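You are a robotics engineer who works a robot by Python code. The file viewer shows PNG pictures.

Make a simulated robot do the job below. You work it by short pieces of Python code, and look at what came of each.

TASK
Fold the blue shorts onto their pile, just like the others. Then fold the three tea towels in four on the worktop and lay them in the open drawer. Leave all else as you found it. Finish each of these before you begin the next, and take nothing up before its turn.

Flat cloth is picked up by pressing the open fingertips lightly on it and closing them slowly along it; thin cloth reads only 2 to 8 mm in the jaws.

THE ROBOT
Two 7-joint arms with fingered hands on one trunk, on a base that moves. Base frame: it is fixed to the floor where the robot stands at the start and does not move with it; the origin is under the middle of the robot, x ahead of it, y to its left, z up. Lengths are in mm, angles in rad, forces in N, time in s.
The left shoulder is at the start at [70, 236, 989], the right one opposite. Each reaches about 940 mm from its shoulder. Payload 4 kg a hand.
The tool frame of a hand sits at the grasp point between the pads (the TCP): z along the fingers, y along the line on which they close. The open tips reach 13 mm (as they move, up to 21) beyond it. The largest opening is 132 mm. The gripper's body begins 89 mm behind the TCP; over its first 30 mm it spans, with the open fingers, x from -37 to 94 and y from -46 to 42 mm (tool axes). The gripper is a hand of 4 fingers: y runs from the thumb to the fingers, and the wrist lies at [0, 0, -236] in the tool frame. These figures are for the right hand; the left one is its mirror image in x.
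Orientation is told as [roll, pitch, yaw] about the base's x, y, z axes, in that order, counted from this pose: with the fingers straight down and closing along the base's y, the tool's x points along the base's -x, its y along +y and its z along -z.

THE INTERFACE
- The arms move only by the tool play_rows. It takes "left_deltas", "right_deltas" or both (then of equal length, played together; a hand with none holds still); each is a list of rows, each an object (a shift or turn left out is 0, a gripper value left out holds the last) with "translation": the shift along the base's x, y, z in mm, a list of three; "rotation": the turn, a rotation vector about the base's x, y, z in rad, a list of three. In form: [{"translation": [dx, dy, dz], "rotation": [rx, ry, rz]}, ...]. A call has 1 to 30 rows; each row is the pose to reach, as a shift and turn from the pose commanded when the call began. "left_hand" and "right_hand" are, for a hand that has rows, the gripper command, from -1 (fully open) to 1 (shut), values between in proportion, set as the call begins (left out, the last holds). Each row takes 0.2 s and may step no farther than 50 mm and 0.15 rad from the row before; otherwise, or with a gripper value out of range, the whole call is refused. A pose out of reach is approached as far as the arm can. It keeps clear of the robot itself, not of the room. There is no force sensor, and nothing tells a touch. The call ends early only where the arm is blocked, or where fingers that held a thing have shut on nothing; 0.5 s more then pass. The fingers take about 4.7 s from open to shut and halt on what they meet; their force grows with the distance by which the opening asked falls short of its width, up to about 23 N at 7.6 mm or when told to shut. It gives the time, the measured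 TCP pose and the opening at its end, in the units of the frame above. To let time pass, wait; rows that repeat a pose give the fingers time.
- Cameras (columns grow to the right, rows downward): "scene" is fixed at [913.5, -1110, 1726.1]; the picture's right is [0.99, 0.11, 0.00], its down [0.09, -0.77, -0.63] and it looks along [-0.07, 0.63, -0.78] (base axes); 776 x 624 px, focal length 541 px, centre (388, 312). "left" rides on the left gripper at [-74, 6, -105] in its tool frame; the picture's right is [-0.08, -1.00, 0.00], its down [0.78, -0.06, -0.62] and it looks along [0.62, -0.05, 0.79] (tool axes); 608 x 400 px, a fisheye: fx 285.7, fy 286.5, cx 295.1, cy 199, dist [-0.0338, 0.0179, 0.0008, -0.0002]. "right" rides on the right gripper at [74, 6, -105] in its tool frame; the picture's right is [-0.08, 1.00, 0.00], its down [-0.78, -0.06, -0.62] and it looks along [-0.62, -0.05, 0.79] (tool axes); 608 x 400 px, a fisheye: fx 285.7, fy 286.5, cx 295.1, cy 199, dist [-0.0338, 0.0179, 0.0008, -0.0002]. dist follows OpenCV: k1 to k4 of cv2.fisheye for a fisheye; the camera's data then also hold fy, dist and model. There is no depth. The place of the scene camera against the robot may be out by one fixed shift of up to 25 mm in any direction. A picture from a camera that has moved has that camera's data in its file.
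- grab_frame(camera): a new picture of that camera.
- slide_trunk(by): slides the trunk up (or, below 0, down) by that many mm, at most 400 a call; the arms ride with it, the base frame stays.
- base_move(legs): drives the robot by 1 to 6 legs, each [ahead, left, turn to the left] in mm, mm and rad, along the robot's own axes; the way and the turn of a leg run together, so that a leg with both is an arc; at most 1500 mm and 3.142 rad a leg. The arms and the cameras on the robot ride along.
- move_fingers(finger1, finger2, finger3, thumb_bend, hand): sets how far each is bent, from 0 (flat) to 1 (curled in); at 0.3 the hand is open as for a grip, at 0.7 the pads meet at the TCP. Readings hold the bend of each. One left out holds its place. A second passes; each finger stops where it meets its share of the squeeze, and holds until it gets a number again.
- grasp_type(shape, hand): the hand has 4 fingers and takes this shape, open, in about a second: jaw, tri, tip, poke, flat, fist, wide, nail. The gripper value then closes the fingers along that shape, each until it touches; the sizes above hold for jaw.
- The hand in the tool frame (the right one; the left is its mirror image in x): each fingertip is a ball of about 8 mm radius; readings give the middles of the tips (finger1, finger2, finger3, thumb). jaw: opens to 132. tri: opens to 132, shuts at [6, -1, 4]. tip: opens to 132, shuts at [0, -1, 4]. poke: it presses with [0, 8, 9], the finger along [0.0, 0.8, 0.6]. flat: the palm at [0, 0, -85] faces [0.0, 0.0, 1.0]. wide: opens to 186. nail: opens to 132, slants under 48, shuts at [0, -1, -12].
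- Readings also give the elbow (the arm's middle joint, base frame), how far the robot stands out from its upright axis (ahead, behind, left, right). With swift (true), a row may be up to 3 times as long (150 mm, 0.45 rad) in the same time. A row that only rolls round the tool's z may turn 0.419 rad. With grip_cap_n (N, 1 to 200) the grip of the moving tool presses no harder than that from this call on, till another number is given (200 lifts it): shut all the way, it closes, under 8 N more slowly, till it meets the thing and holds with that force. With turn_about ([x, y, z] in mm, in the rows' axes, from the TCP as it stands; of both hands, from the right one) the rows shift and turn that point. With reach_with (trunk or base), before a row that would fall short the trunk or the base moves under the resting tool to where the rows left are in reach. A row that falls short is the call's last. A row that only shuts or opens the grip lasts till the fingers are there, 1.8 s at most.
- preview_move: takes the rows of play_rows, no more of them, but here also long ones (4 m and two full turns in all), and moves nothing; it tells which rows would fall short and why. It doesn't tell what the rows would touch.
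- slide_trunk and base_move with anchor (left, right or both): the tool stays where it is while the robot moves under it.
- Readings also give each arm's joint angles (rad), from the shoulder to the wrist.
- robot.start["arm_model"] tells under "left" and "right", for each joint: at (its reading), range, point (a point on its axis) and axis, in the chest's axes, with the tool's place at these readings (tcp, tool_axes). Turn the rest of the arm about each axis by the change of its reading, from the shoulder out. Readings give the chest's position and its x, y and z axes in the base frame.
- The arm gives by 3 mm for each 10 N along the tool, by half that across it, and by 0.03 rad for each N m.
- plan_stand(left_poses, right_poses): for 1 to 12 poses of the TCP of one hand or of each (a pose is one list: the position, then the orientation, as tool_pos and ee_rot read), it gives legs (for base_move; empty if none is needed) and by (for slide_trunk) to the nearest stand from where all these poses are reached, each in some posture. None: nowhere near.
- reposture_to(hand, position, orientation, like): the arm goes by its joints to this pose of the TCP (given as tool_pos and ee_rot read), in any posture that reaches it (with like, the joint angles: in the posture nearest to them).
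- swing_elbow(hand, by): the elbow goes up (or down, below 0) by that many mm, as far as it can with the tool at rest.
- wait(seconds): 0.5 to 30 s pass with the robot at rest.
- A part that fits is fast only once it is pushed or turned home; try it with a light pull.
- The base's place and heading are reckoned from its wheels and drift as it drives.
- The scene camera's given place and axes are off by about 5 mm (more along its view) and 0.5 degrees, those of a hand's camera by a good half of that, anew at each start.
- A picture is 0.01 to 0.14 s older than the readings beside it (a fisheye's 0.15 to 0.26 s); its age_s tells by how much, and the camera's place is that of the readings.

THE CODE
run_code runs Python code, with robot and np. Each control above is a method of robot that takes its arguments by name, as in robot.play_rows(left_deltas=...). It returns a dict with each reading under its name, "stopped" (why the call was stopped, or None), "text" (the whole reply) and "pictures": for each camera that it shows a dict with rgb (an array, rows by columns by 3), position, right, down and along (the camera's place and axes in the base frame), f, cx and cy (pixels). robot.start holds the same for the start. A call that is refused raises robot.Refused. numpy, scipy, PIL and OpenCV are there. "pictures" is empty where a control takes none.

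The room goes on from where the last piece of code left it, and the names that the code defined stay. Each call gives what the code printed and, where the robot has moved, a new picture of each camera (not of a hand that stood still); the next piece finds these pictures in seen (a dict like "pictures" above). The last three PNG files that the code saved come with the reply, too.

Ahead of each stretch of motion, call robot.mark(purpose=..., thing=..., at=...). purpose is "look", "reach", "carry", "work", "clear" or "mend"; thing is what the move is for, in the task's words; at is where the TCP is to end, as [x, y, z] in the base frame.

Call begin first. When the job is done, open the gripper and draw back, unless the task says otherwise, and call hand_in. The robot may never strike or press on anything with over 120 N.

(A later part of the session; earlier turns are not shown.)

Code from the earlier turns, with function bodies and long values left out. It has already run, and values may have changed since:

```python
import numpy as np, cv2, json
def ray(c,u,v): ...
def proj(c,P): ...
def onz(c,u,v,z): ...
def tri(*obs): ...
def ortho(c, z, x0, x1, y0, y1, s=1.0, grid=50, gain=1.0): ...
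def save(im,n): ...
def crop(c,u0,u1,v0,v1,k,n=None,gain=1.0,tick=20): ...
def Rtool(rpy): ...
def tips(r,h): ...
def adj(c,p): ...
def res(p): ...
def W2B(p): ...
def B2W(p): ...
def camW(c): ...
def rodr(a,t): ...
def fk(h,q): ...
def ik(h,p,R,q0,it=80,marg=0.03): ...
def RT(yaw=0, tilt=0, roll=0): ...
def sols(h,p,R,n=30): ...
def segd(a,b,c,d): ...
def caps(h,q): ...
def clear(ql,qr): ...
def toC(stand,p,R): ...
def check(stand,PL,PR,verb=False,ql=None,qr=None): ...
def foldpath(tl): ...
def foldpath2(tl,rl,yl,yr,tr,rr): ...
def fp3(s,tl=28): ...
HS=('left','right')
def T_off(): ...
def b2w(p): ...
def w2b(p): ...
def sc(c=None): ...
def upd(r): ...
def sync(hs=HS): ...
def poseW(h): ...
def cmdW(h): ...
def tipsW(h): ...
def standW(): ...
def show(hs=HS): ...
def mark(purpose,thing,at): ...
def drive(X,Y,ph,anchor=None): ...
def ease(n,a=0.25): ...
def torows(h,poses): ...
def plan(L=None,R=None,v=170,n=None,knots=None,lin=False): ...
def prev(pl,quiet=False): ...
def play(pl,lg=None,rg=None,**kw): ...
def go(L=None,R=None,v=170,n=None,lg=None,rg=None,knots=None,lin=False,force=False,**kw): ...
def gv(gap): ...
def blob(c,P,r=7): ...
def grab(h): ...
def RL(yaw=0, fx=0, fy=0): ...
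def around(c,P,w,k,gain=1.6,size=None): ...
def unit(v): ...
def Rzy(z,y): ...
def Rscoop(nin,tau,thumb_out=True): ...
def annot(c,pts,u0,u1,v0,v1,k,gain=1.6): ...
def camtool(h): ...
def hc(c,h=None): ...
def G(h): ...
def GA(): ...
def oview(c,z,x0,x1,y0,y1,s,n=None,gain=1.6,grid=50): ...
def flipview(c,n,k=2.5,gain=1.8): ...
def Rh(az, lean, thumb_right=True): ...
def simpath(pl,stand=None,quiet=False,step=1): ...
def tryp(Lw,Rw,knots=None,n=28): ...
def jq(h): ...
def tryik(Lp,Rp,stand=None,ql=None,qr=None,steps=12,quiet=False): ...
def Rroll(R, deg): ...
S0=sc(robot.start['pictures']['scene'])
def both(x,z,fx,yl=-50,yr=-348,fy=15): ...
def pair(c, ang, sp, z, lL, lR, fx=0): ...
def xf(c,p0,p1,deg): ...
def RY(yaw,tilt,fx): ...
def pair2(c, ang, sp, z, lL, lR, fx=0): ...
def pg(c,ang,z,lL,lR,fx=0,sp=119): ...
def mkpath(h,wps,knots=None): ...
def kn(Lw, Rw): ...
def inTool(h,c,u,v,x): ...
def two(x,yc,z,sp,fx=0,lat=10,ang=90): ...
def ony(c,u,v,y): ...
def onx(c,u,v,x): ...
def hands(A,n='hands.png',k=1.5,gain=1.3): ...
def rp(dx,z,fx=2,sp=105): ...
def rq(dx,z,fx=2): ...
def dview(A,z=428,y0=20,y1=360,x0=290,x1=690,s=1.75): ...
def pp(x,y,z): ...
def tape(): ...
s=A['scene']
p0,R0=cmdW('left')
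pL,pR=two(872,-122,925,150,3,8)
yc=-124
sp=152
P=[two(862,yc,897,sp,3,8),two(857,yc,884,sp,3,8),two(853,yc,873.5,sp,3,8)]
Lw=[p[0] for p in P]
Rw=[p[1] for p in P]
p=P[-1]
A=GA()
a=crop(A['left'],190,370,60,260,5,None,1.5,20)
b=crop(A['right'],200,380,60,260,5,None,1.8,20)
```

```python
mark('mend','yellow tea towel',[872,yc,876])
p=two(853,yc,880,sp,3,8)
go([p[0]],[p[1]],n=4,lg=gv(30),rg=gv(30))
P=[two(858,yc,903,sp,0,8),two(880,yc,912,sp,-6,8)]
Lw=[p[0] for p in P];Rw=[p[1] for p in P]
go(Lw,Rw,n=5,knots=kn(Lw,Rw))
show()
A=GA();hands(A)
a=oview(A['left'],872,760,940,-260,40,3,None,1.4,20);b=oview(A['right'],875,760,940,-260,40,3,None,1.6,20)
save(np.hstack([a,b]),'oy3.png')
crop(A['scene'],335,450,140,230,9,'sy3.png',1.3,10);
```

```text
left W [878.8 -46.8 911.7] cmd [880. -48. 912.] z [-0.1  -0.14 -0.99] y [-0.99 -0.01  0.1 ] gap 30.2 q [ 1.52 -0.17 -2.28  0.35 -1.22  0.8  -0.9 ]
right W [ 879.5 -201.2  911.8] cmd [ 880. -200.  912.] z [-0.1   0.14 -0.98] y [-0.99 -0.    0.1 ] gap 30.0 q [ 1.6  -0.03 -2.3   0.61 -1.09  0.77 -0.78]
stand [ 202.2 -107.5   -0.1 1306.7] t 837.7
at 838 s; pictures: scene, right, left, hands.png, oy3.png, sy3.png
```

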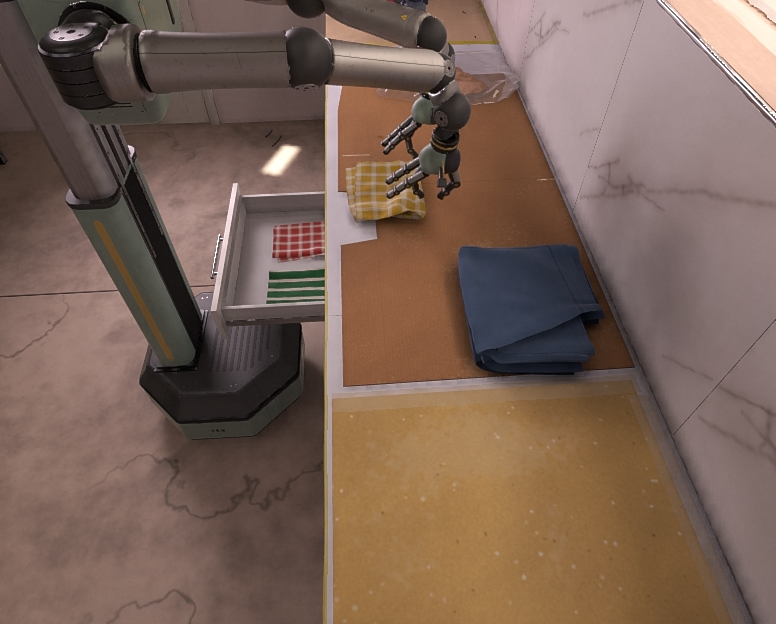

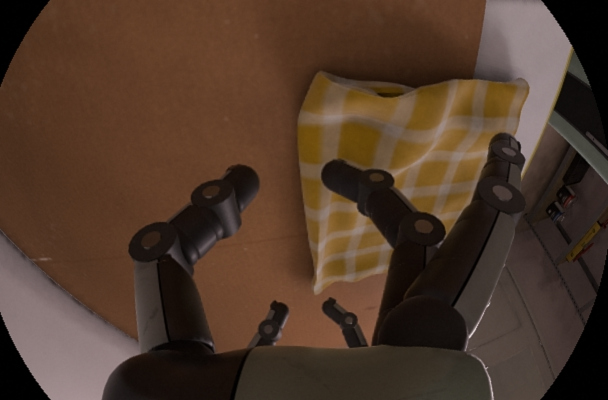

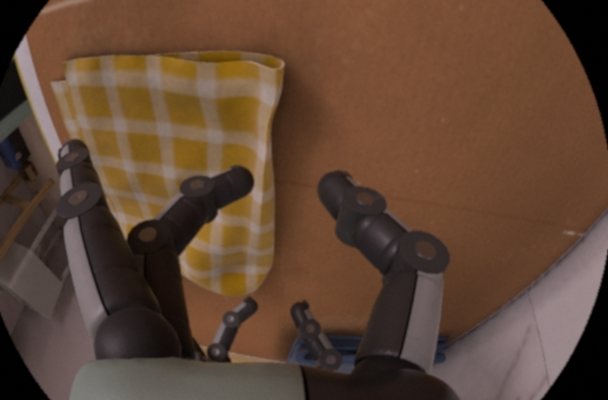

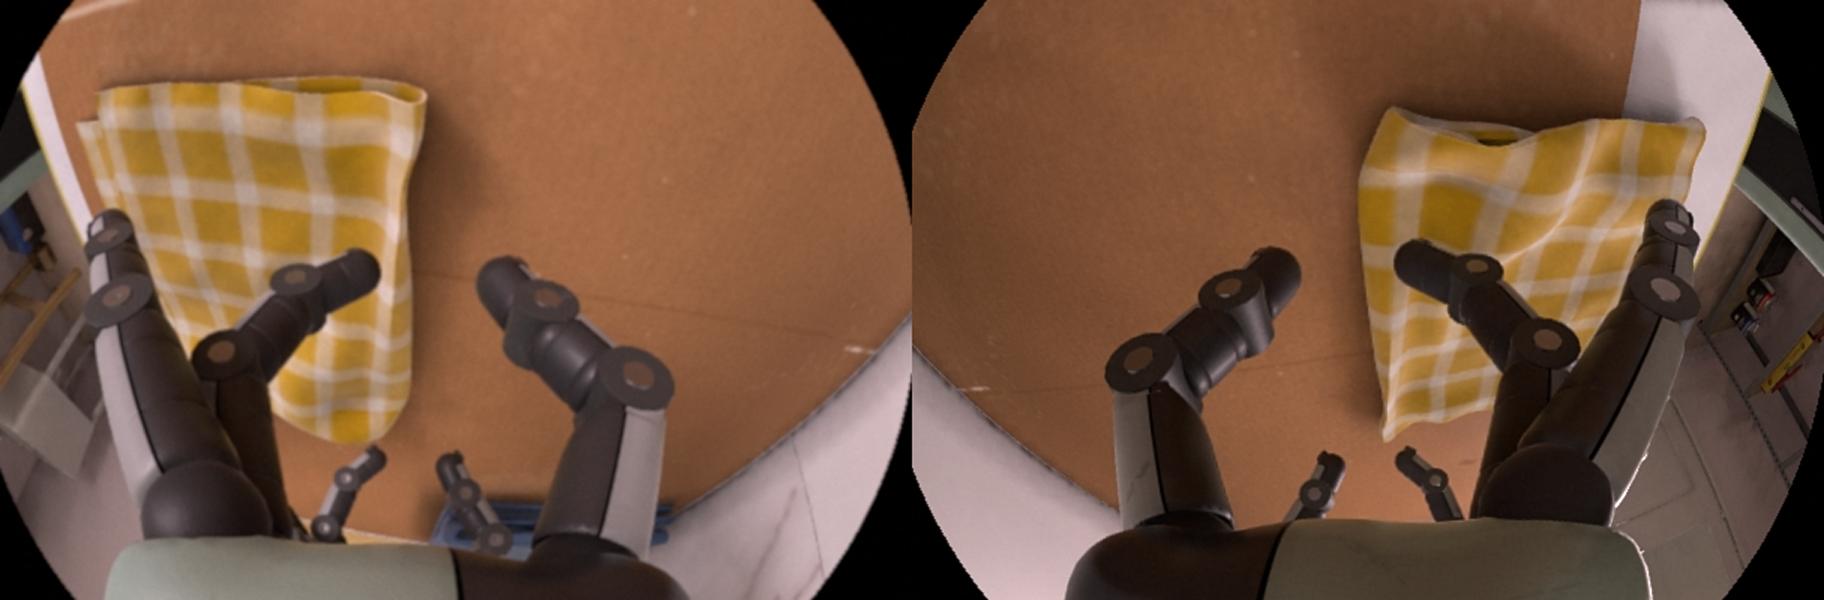

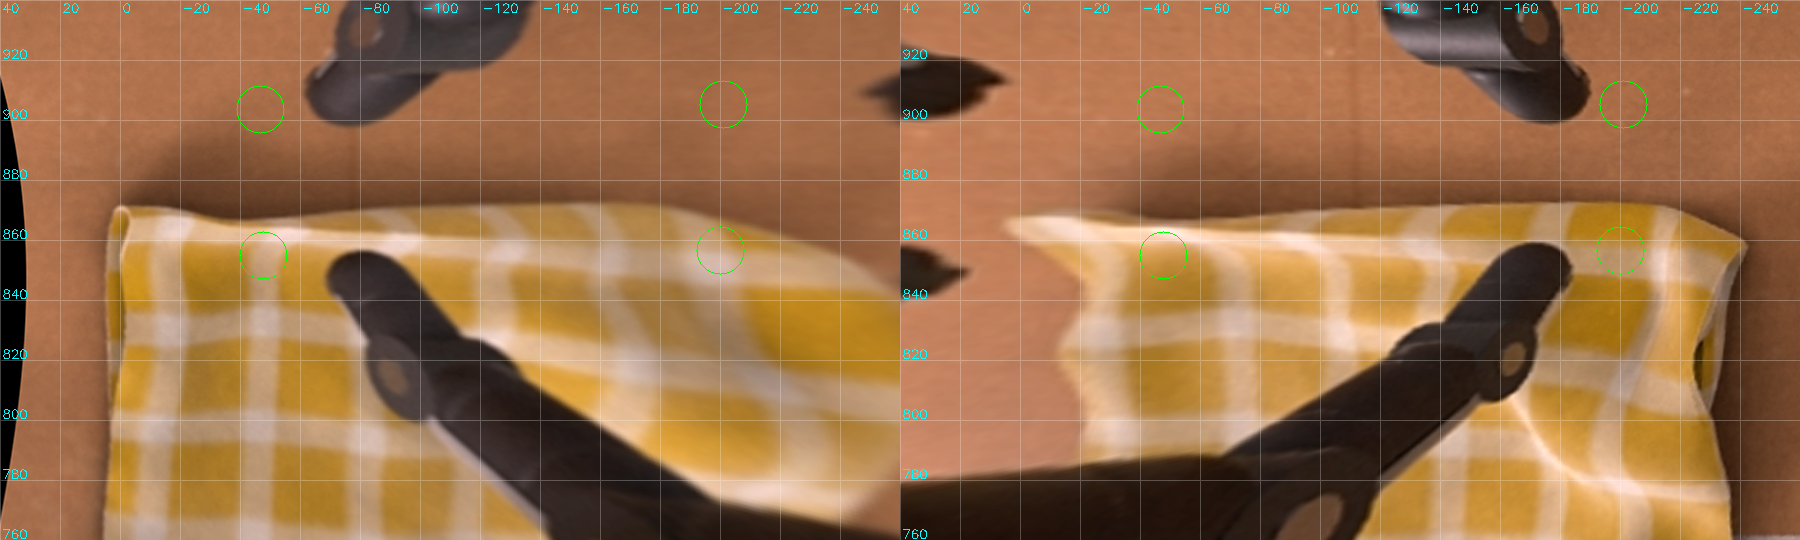

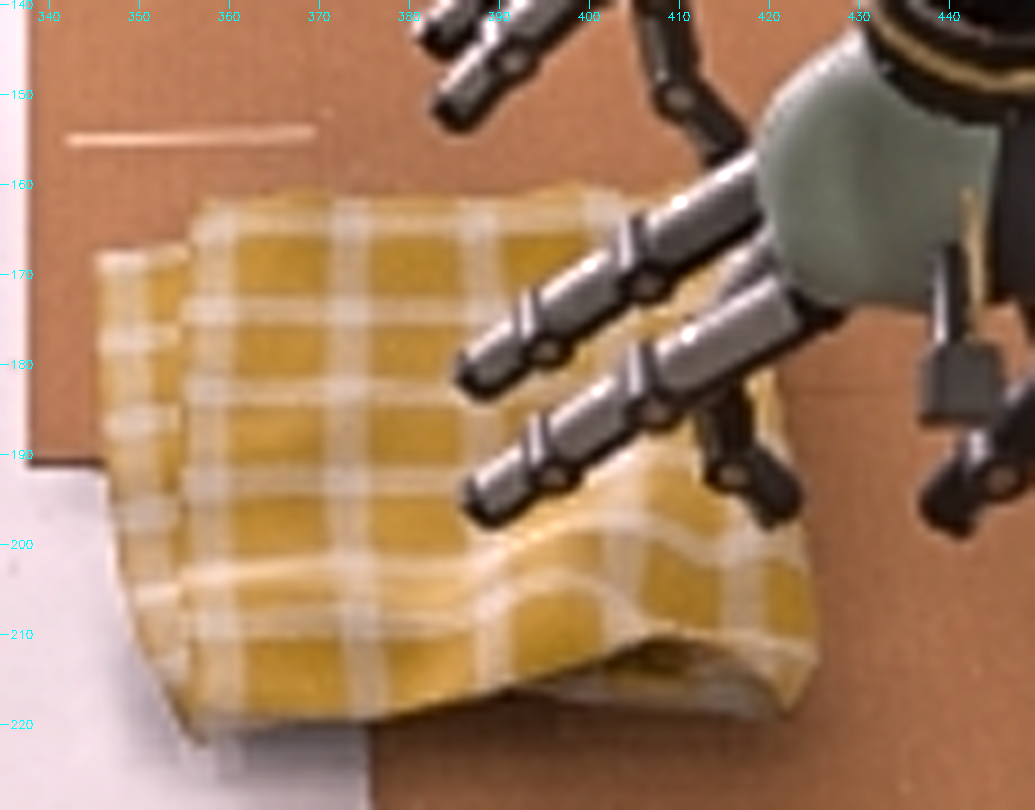

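```python
def yp(x,z,fx=-6): return two(x,yc,z,sp,fx,8,91.5)
P=[yp(875,893),yp(870,875)]
Lw=[p[0] for p in P];Rw=[p[1] for p in P]
mark('reach','yellow tea towel',[858,yc,875])
go(Lw,Rw,n=5,knots=kn(Lw,Rw))
show()
for h in HS: print(h,tipsW(h).round(1)[[1,3]].tolist())
A=GA()
a=crop(A['left'],190,370,60,260,5,None,1.5,20);b=crop(A['right'],200,380,60,260,5,None,1.8,20)
save(np.hstack([a,b]),'oy4.png')
```

```text
left W [866.8 -46.8 875.5] cmd [868. -48. 875.] z [-0.1  -0.14 -0.99] y [-0.99 -0.03  0.11] gap 30.2 q [ 1.49 -0.09 -2.18  0.49 -1.16  0.65 -0.82]
right W [ 871.8 -201.2  874.7] cmd [ 872. -200.  875.] z [-0.11  0.14 -0.98] y [-0.99 -0.02  0.1 ] gap 30.0 q [ 1.54 -0.03 -2.3   0.6  -1.04  0.73 -0.78]
stand [ 202.2 -107.5   -0.1 1306.6] t 839.2
left [[842.9, -48.4, 874.0], [891.5, -46.4, 869.8]]
right [[848.7, -200.7, 872.5], [895.1, -200.1, 869.1]]
at 839 s; pictures: scene, right, left, oy4.png
```

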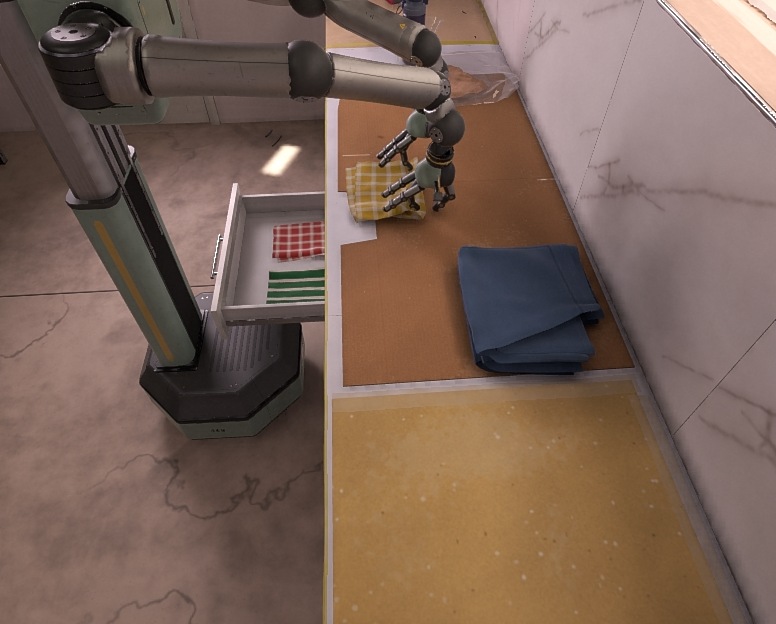

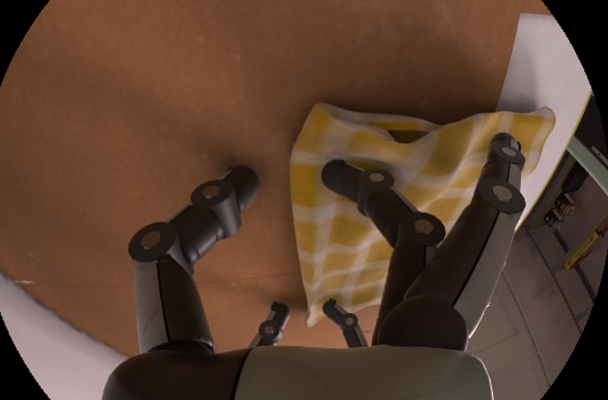

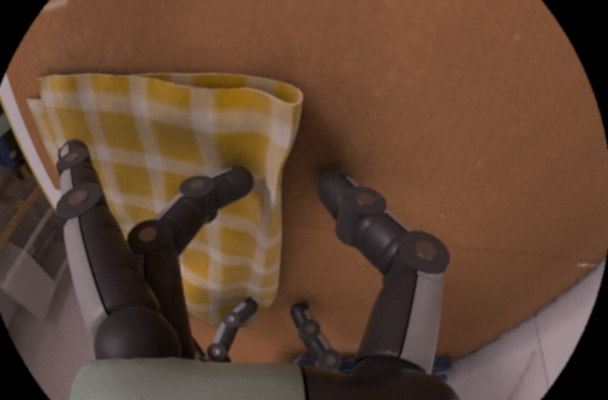

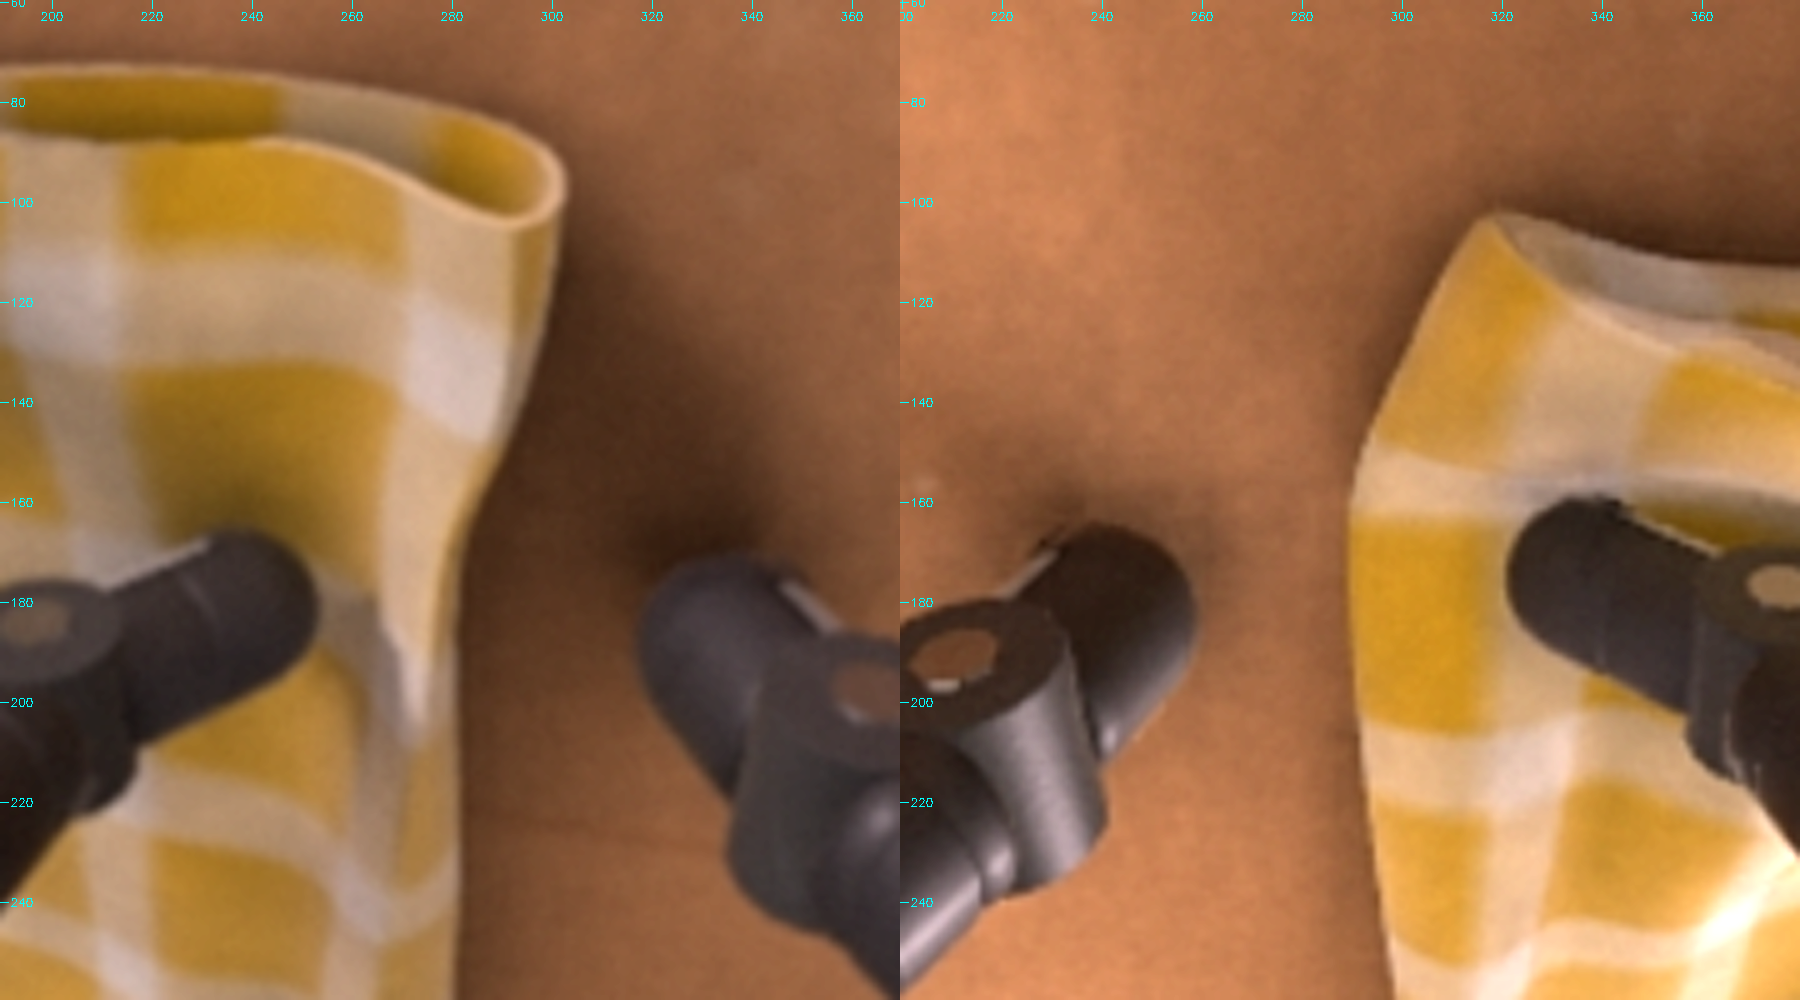

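```python
def yq(xl,xr,z,fx=-6):
    a,b=yp(870,z,fx);return (np.array([xl,a[0][1],z]),a[1]),(np.array([xr,b[0][1],z]),b[1])
p=yq(860,867,872.5)
go([p[0]],[p[1]],n=2)
P=[yq(855,862,872.5),yq(850,857,872.5),yq(850,857,872.5)]
pl={h:[(p[i][0]*(1-t)+P[1][i][0]*t,p[i][1]) for t in (0.15,0.35,0.55,0.75,0.95,1,1,1)] for i,h in enumerate(HS)}
print(HS)
play(pl,1,1)
show()
A=GA()
a=crop(A['left'],190,370,60,260,5,None,1.5,20);b=crop(A['right'],200,380,60,260,5,None,1.8,20)
save(np.hstack([a,b]),'oy5.png')
```

```text
('left', 'right')
left W [848.4 -47.2 873.2] cmd [850.  -48.  872.5] z [-0.1  -0.14 -0.99] y [-0.99 -0.03  0.11] gap 0.0 q [ 1.5   0.03 -2.02  0.71 -1.19  0.46 -0.77]
right W [ 857.6 -200.6  874.4] cmd [ 857.  -200.   872.5] z [-0.1   0.14 -0.99] y [-0.99 -0.03  0.1 ] gap 0.0 q [ 1.56  0.05 -2.21  0.76 -1.05  0.61 -0.76]
stand [ 202.2 -107.5   -0.1 1306.3] t 843.0
at 843 s; pictures: scene, right, left, oy5.png
```

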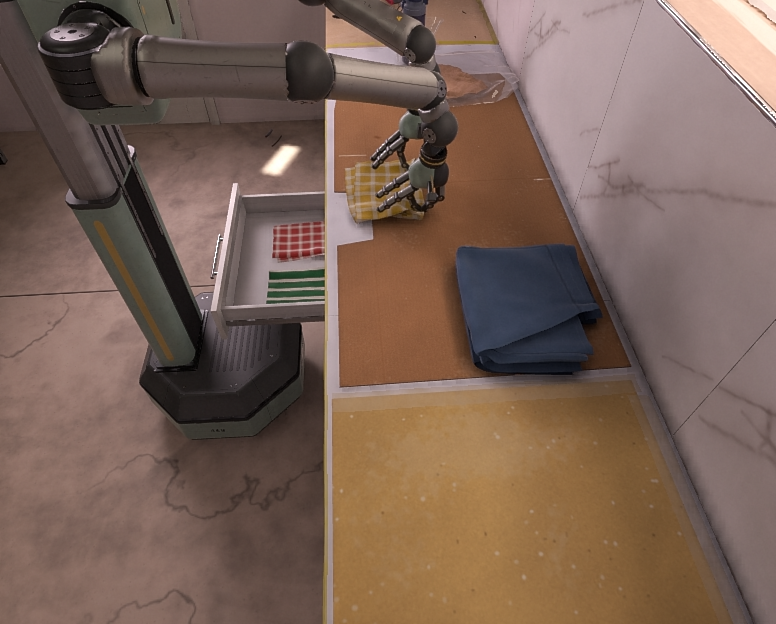

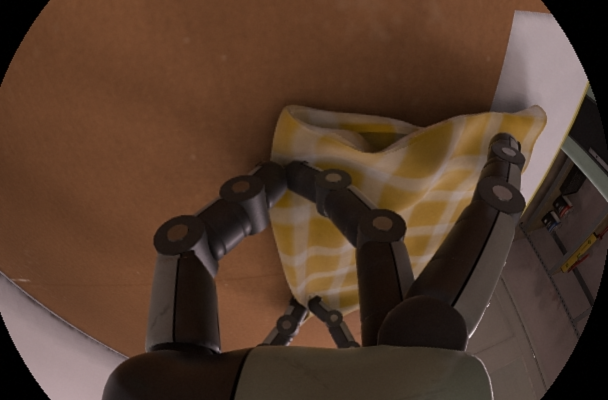

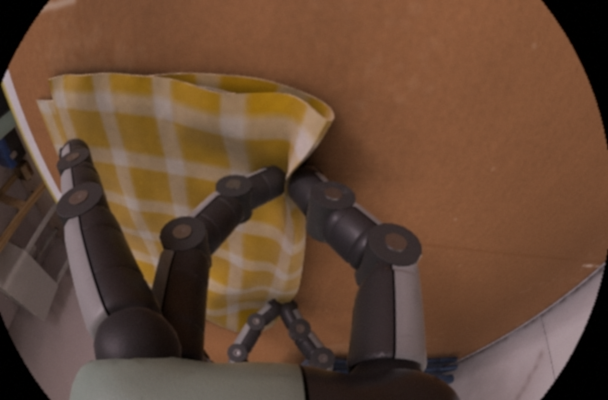

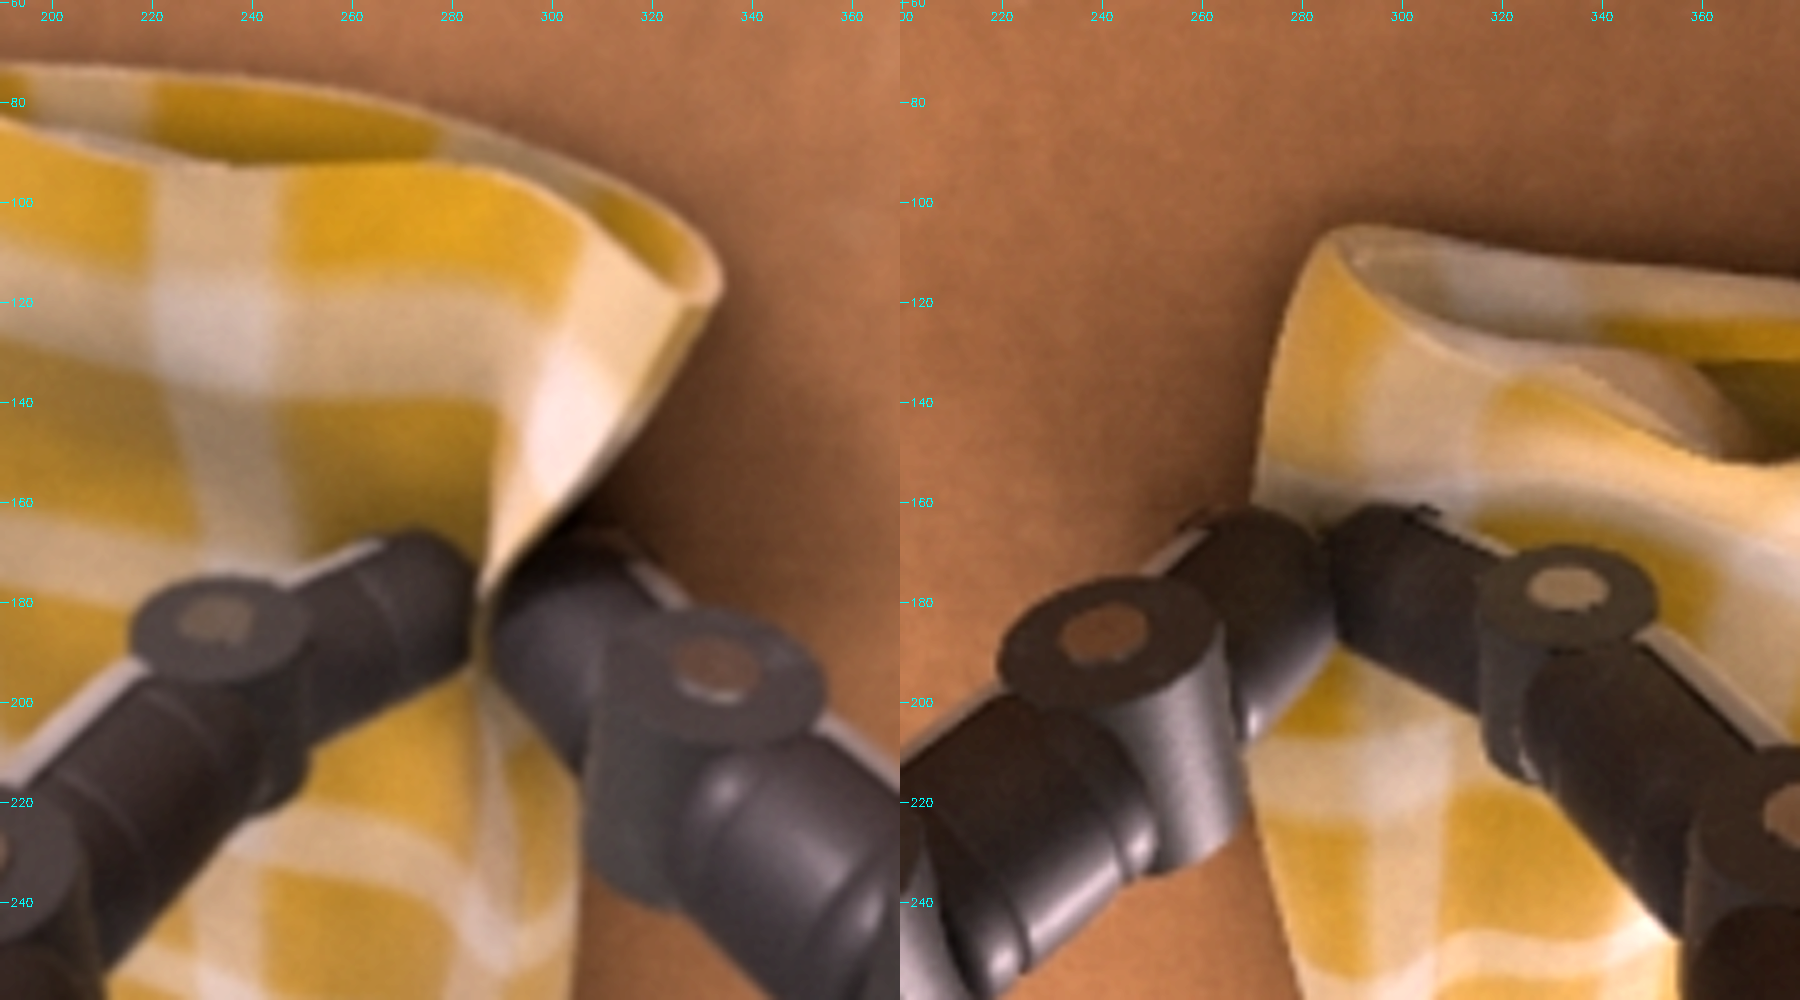

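```python
mark('mend','yellow tea towel',[858,-112,876])
a,b=cmdW('left'),cmdW('right')
go([(a[0]+[0,0,5],a[1])],[(b[0]+[0,0,6],b[1])],n=4,lg=gv(42),rg=gv(42))
yc=-112;sp=124
P=[((a[0]+[2,0,24],a[1]),(b[0]+[2,3,24],b[1])),two(864,yc,905,sp,-4,8)]
Lw=[p[0] for p in P];Rw=[p[1] for p in P]
go(Lw,Rw,n=5,knots=kn(Lw,Rw))
show()
A=GA();hands(A)
a=oview(A['left'],872,760,940,-260,40,3,None,1.4,20);b=oview(A['right'],872,760,940,-260,40,3,None,1.6,20)
save(np.hstack([a,b]),'oy6.png')
b=np.hstack([ortho(S0,855,590,1260,-750,620,0.68,100,1.2),ortho(A['scene'],855,590,1260,-750,620,0.68,100,1.2)]);save(b,'c9.png')
```

```text
left W [862.4 -48.9 905.8] cmd [864. -50. 905.] z [-0.07 -0.14 -0.99] y [-1.   -0.01  0.07] gap 42.1 q [ 1.56  0.04 -2.    0.74 -1.2   0.45 -0.78]
right W [ 864.1 -174.7  904.2] cmd [ 864. -174.  905.] z [-0.07  0.14 -0.99] y [-1.   -0.    0.07] gap 43.5 q [ 1.61  0.03 -2.16  0.79 -1.09  0.57 -0.7 ]
stand [ 202.2 -107.5   -0.1 1306.4] t 846.8
at 847 s; pictures: scene, right, left, hands.png, oy6.png, c9.png
```

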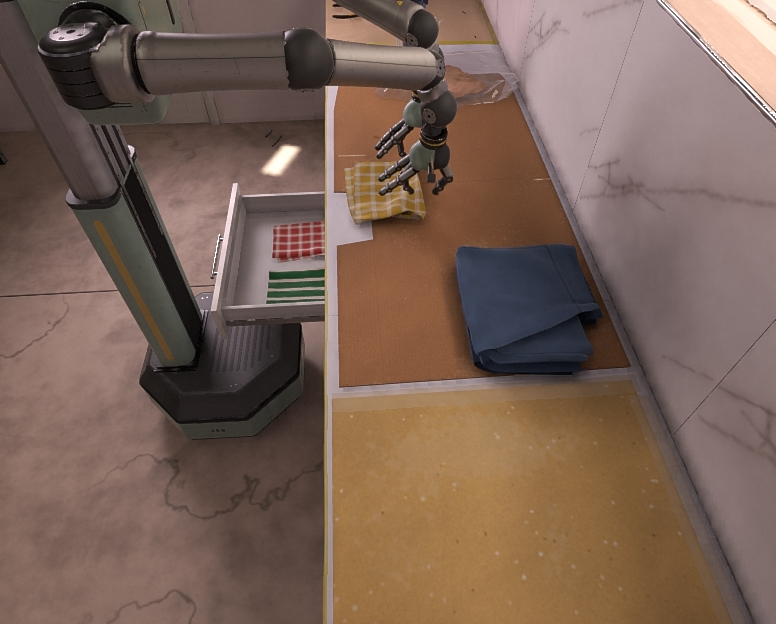

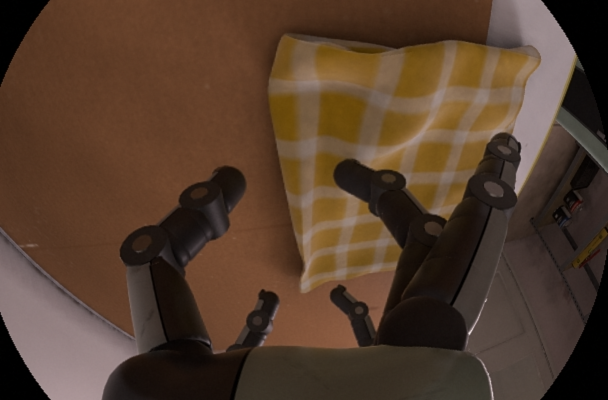

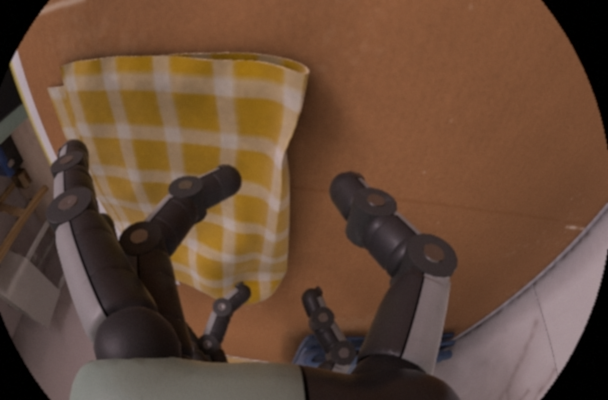

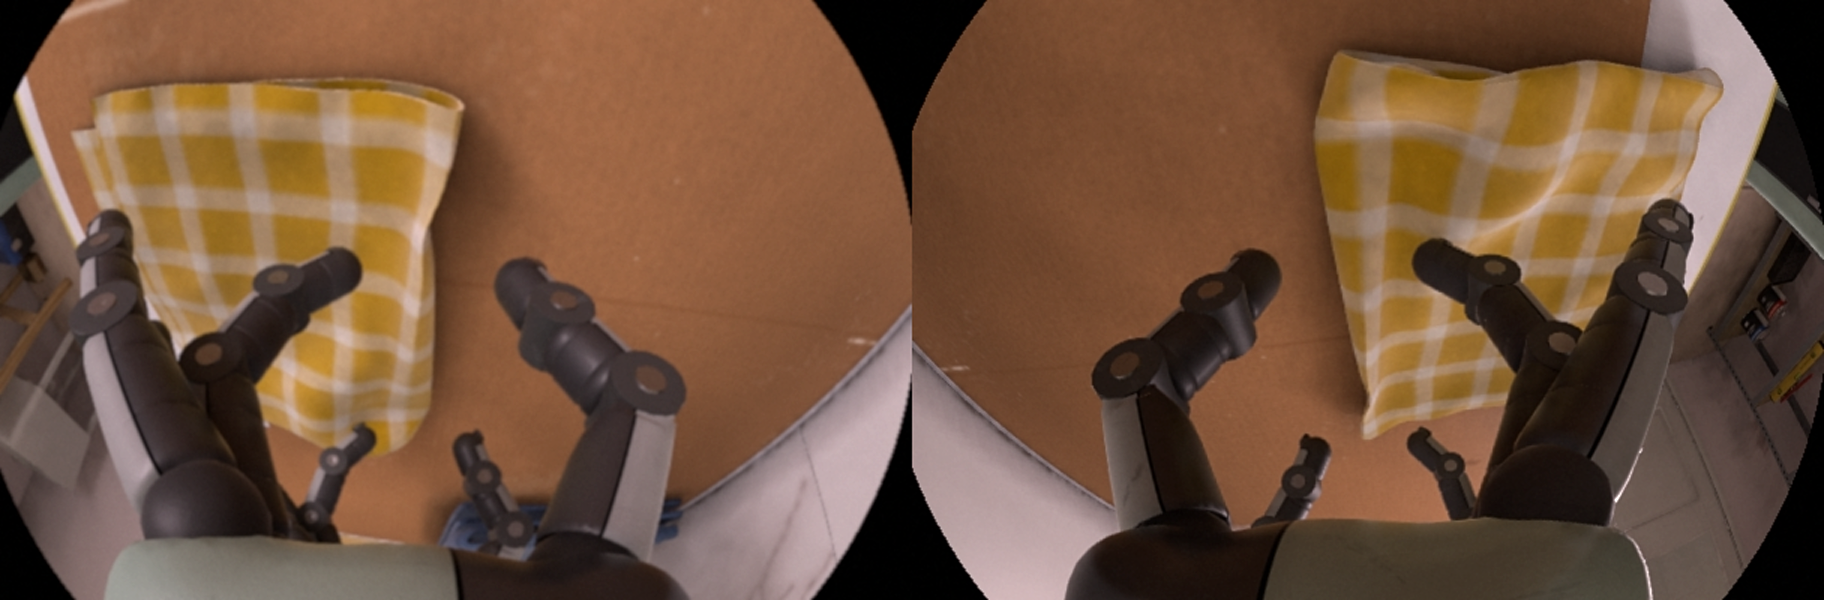

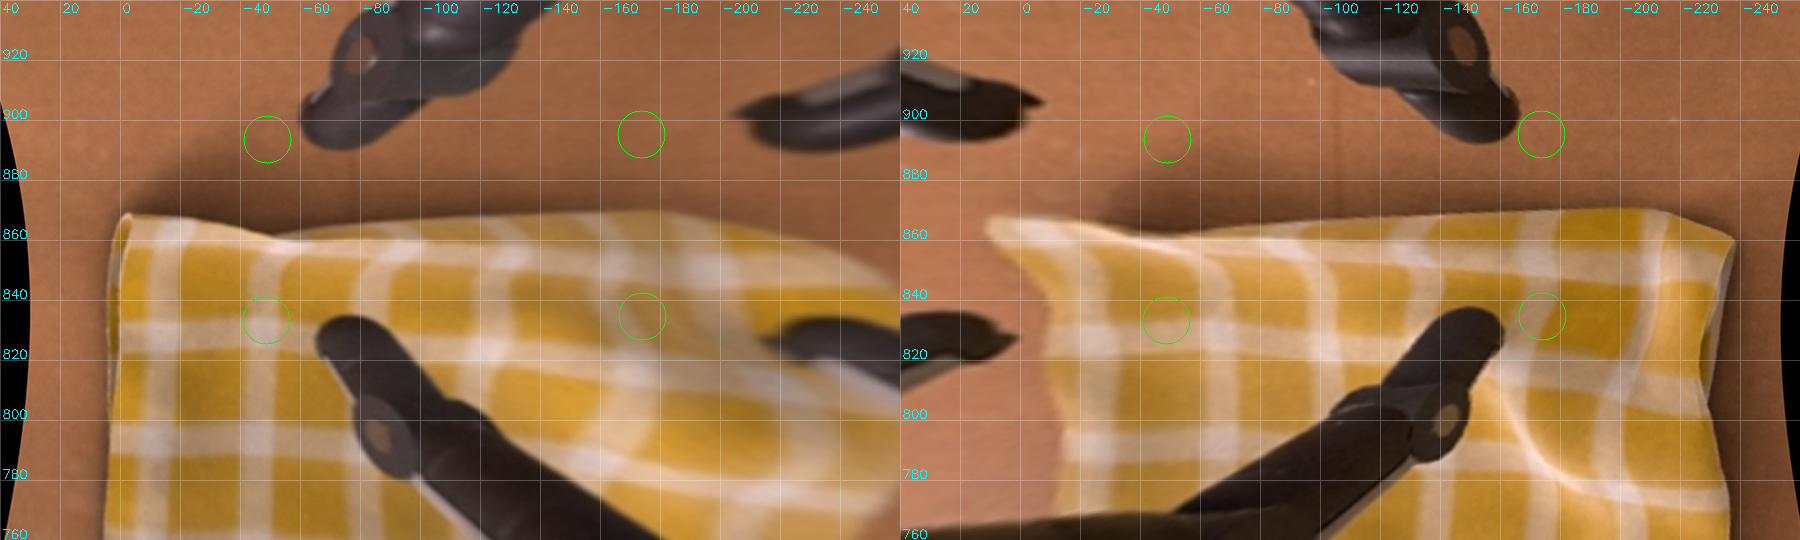

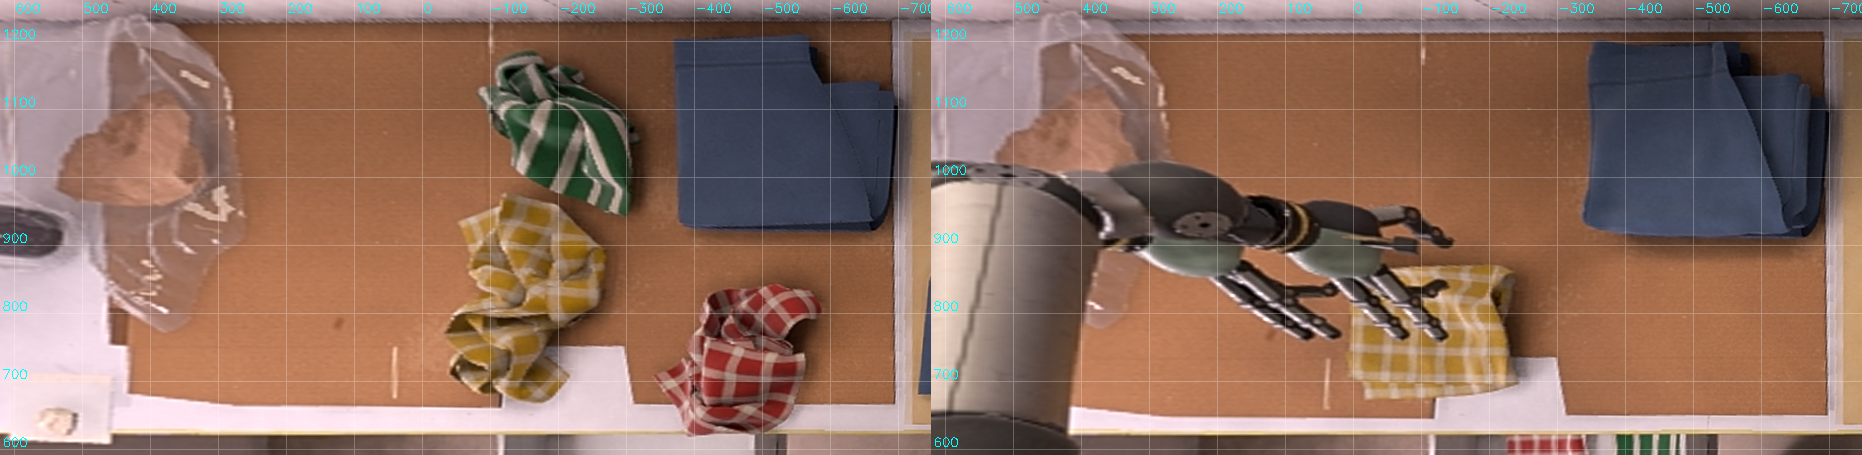

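```python
def yr(xl,xr,zl,zr,fx=-4):
    a,b=two(860,yc,880,sp,fx,8,92);return (np.array([xl,a[0][1],zl]),a[1]),(np.array([xr,b[0][1],zr]),b[1])
P=[yr(860,865,888,890),yr(858,864,874.5,876.5)]
Lw=[p[0] for p in P];Rw=[p[1] for p in P]
mark('reach','yellow tea towel',[842,yc,875])
go(Lw,Rw,n=5,knots=kn(Lw,Rw))
print(poseW('left')[0].round(1),poseW('right')[0].round(1))
for h in HS: print(h,tipsW(h).round(1)[[1,3]].tolist())
B=GA()
a=crop(B['left'],190,390,60,260,4,None,1.5,20);b=crop(B['right'],190,390,60,260,4,None,1.8,20)
save(np.hstack([a,b]),'oy7.png')
```

```text
[855.7 -48.5 874.8] [ 863.5 -174.6  876.1]
left [[826.7, -49.4, 872.0], [886.7, -47.9, 869.2]]
right [[833.9, -175.2, 872.8], [894.6, -172.8, 870.9]]
at 848 s; pictures: scene, right, left, oy7.png
```

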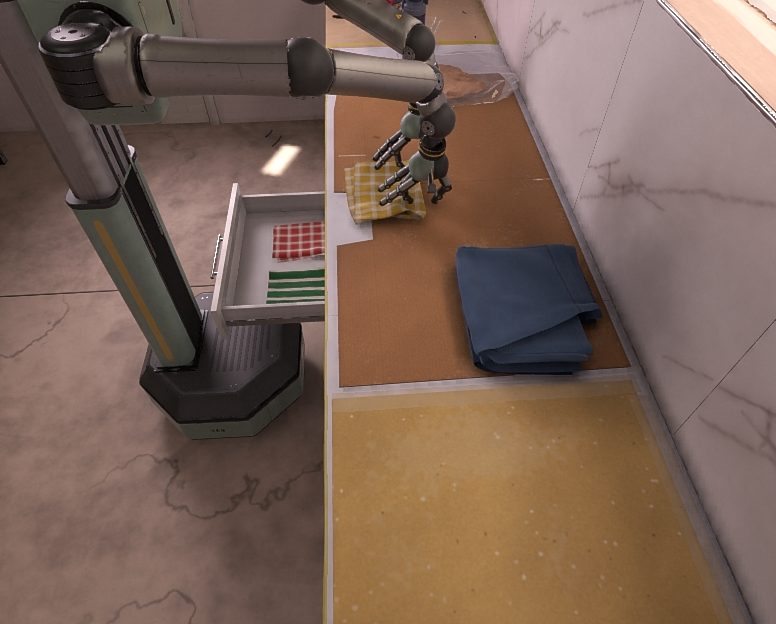

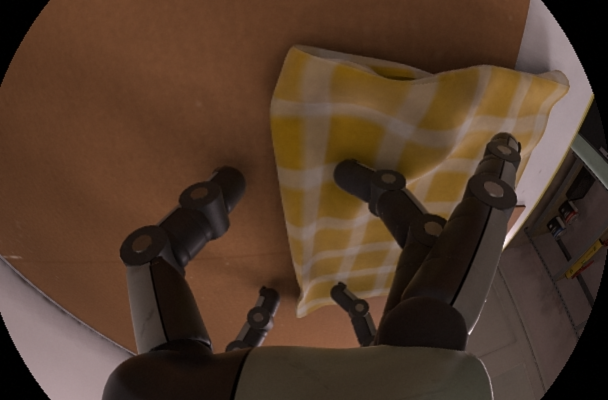

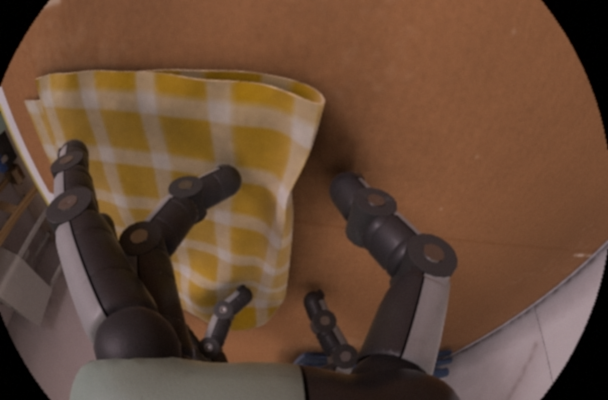

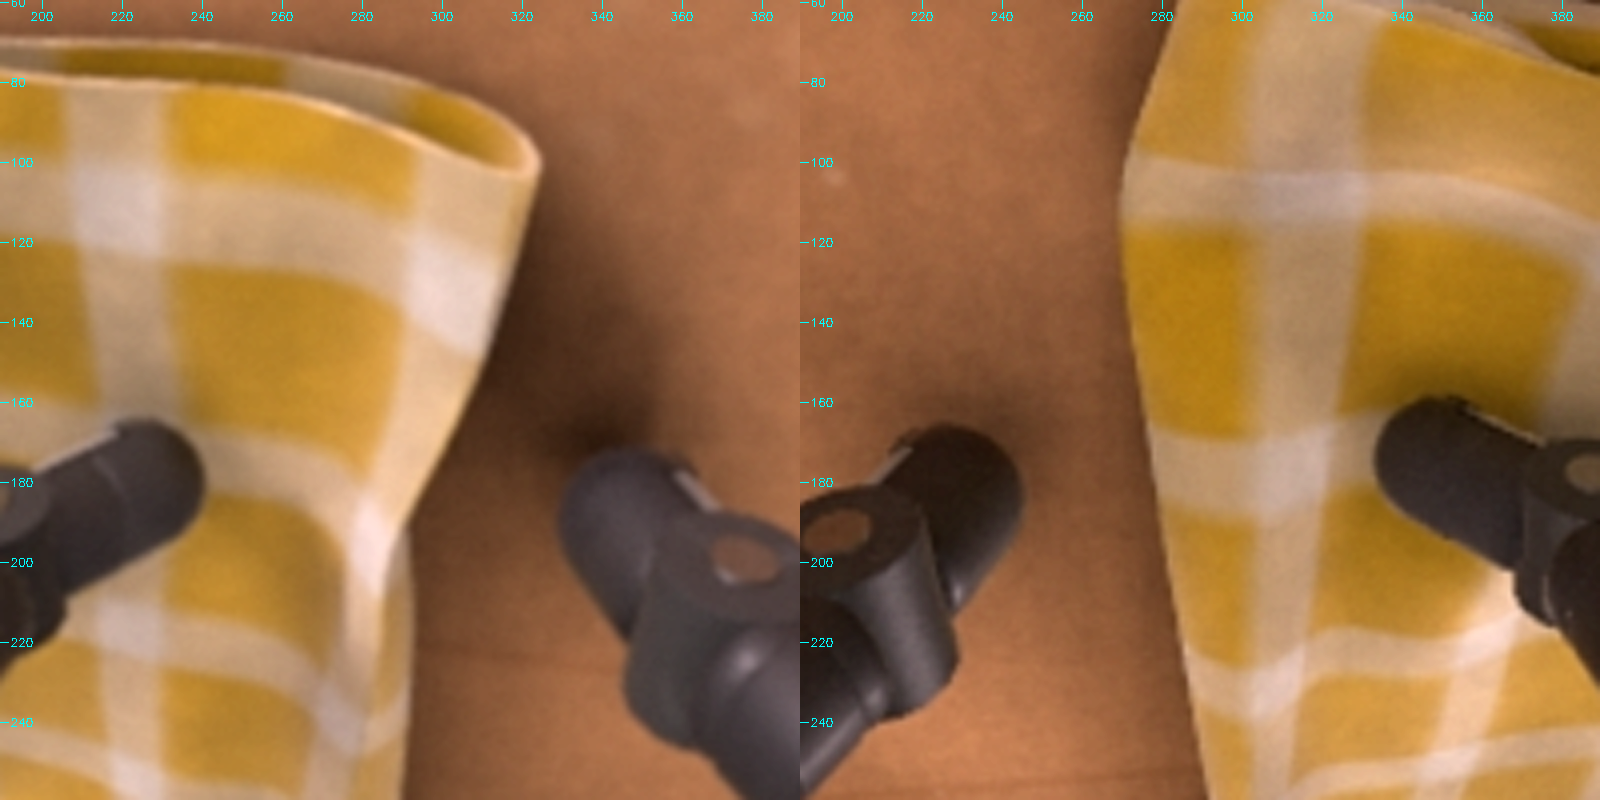

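```python
p=yr(858,864,873.5,875,-1)
go([p[0]],[p[1]],n=2)
print(poseW('left')[0].round(1),poseW('right')[0].round(1))
q=yr(840,846,873.5,875,-1)
pl={h:[(p[i][0]*(1-t)+q[i][0]*t,p[i][1]) for t in (0.17,0.33,0.5,0.65,0.8,0.92,1,1,1,1)] for i,h in enumerate(HS)}
play(pl,1,1)
show()
A=GA()
a=crop(A['left'],190,390,60,260,4,None,1.5,20);b=crop(A['right'],190,390,60,260,4,None,1.8,20)
save(np.hstack([a,b]),'oy8.png')
```

```text
[855.9 -48.5 873.5] [ 863.8 -174.4  875.1]
left W [837.2 -48.6 874.1] cmd [840.  -50.  873.5] z [-0.01 -0.13 -0.99] y [-1.   -0.05  0.01] gap 0.0 q [ 1.51  0.18 -1.91  1.02 -1.13  0.22 -0.62]
right W [ 845.3 -174.9  875.4] cmd [ 846. -174.  875.] z [-0.03  0.14 -0.99] y [-1.   -0.04  0.02] gap 0.0 q [ 1.58  0.13 -2.1   0.99 -1.02  0.39 -0.65]
stand [ 202.2 -107.5   -0.1 1306.5] t 851.7
at 852 s; pictures: scene, right, left, oy8.png
```

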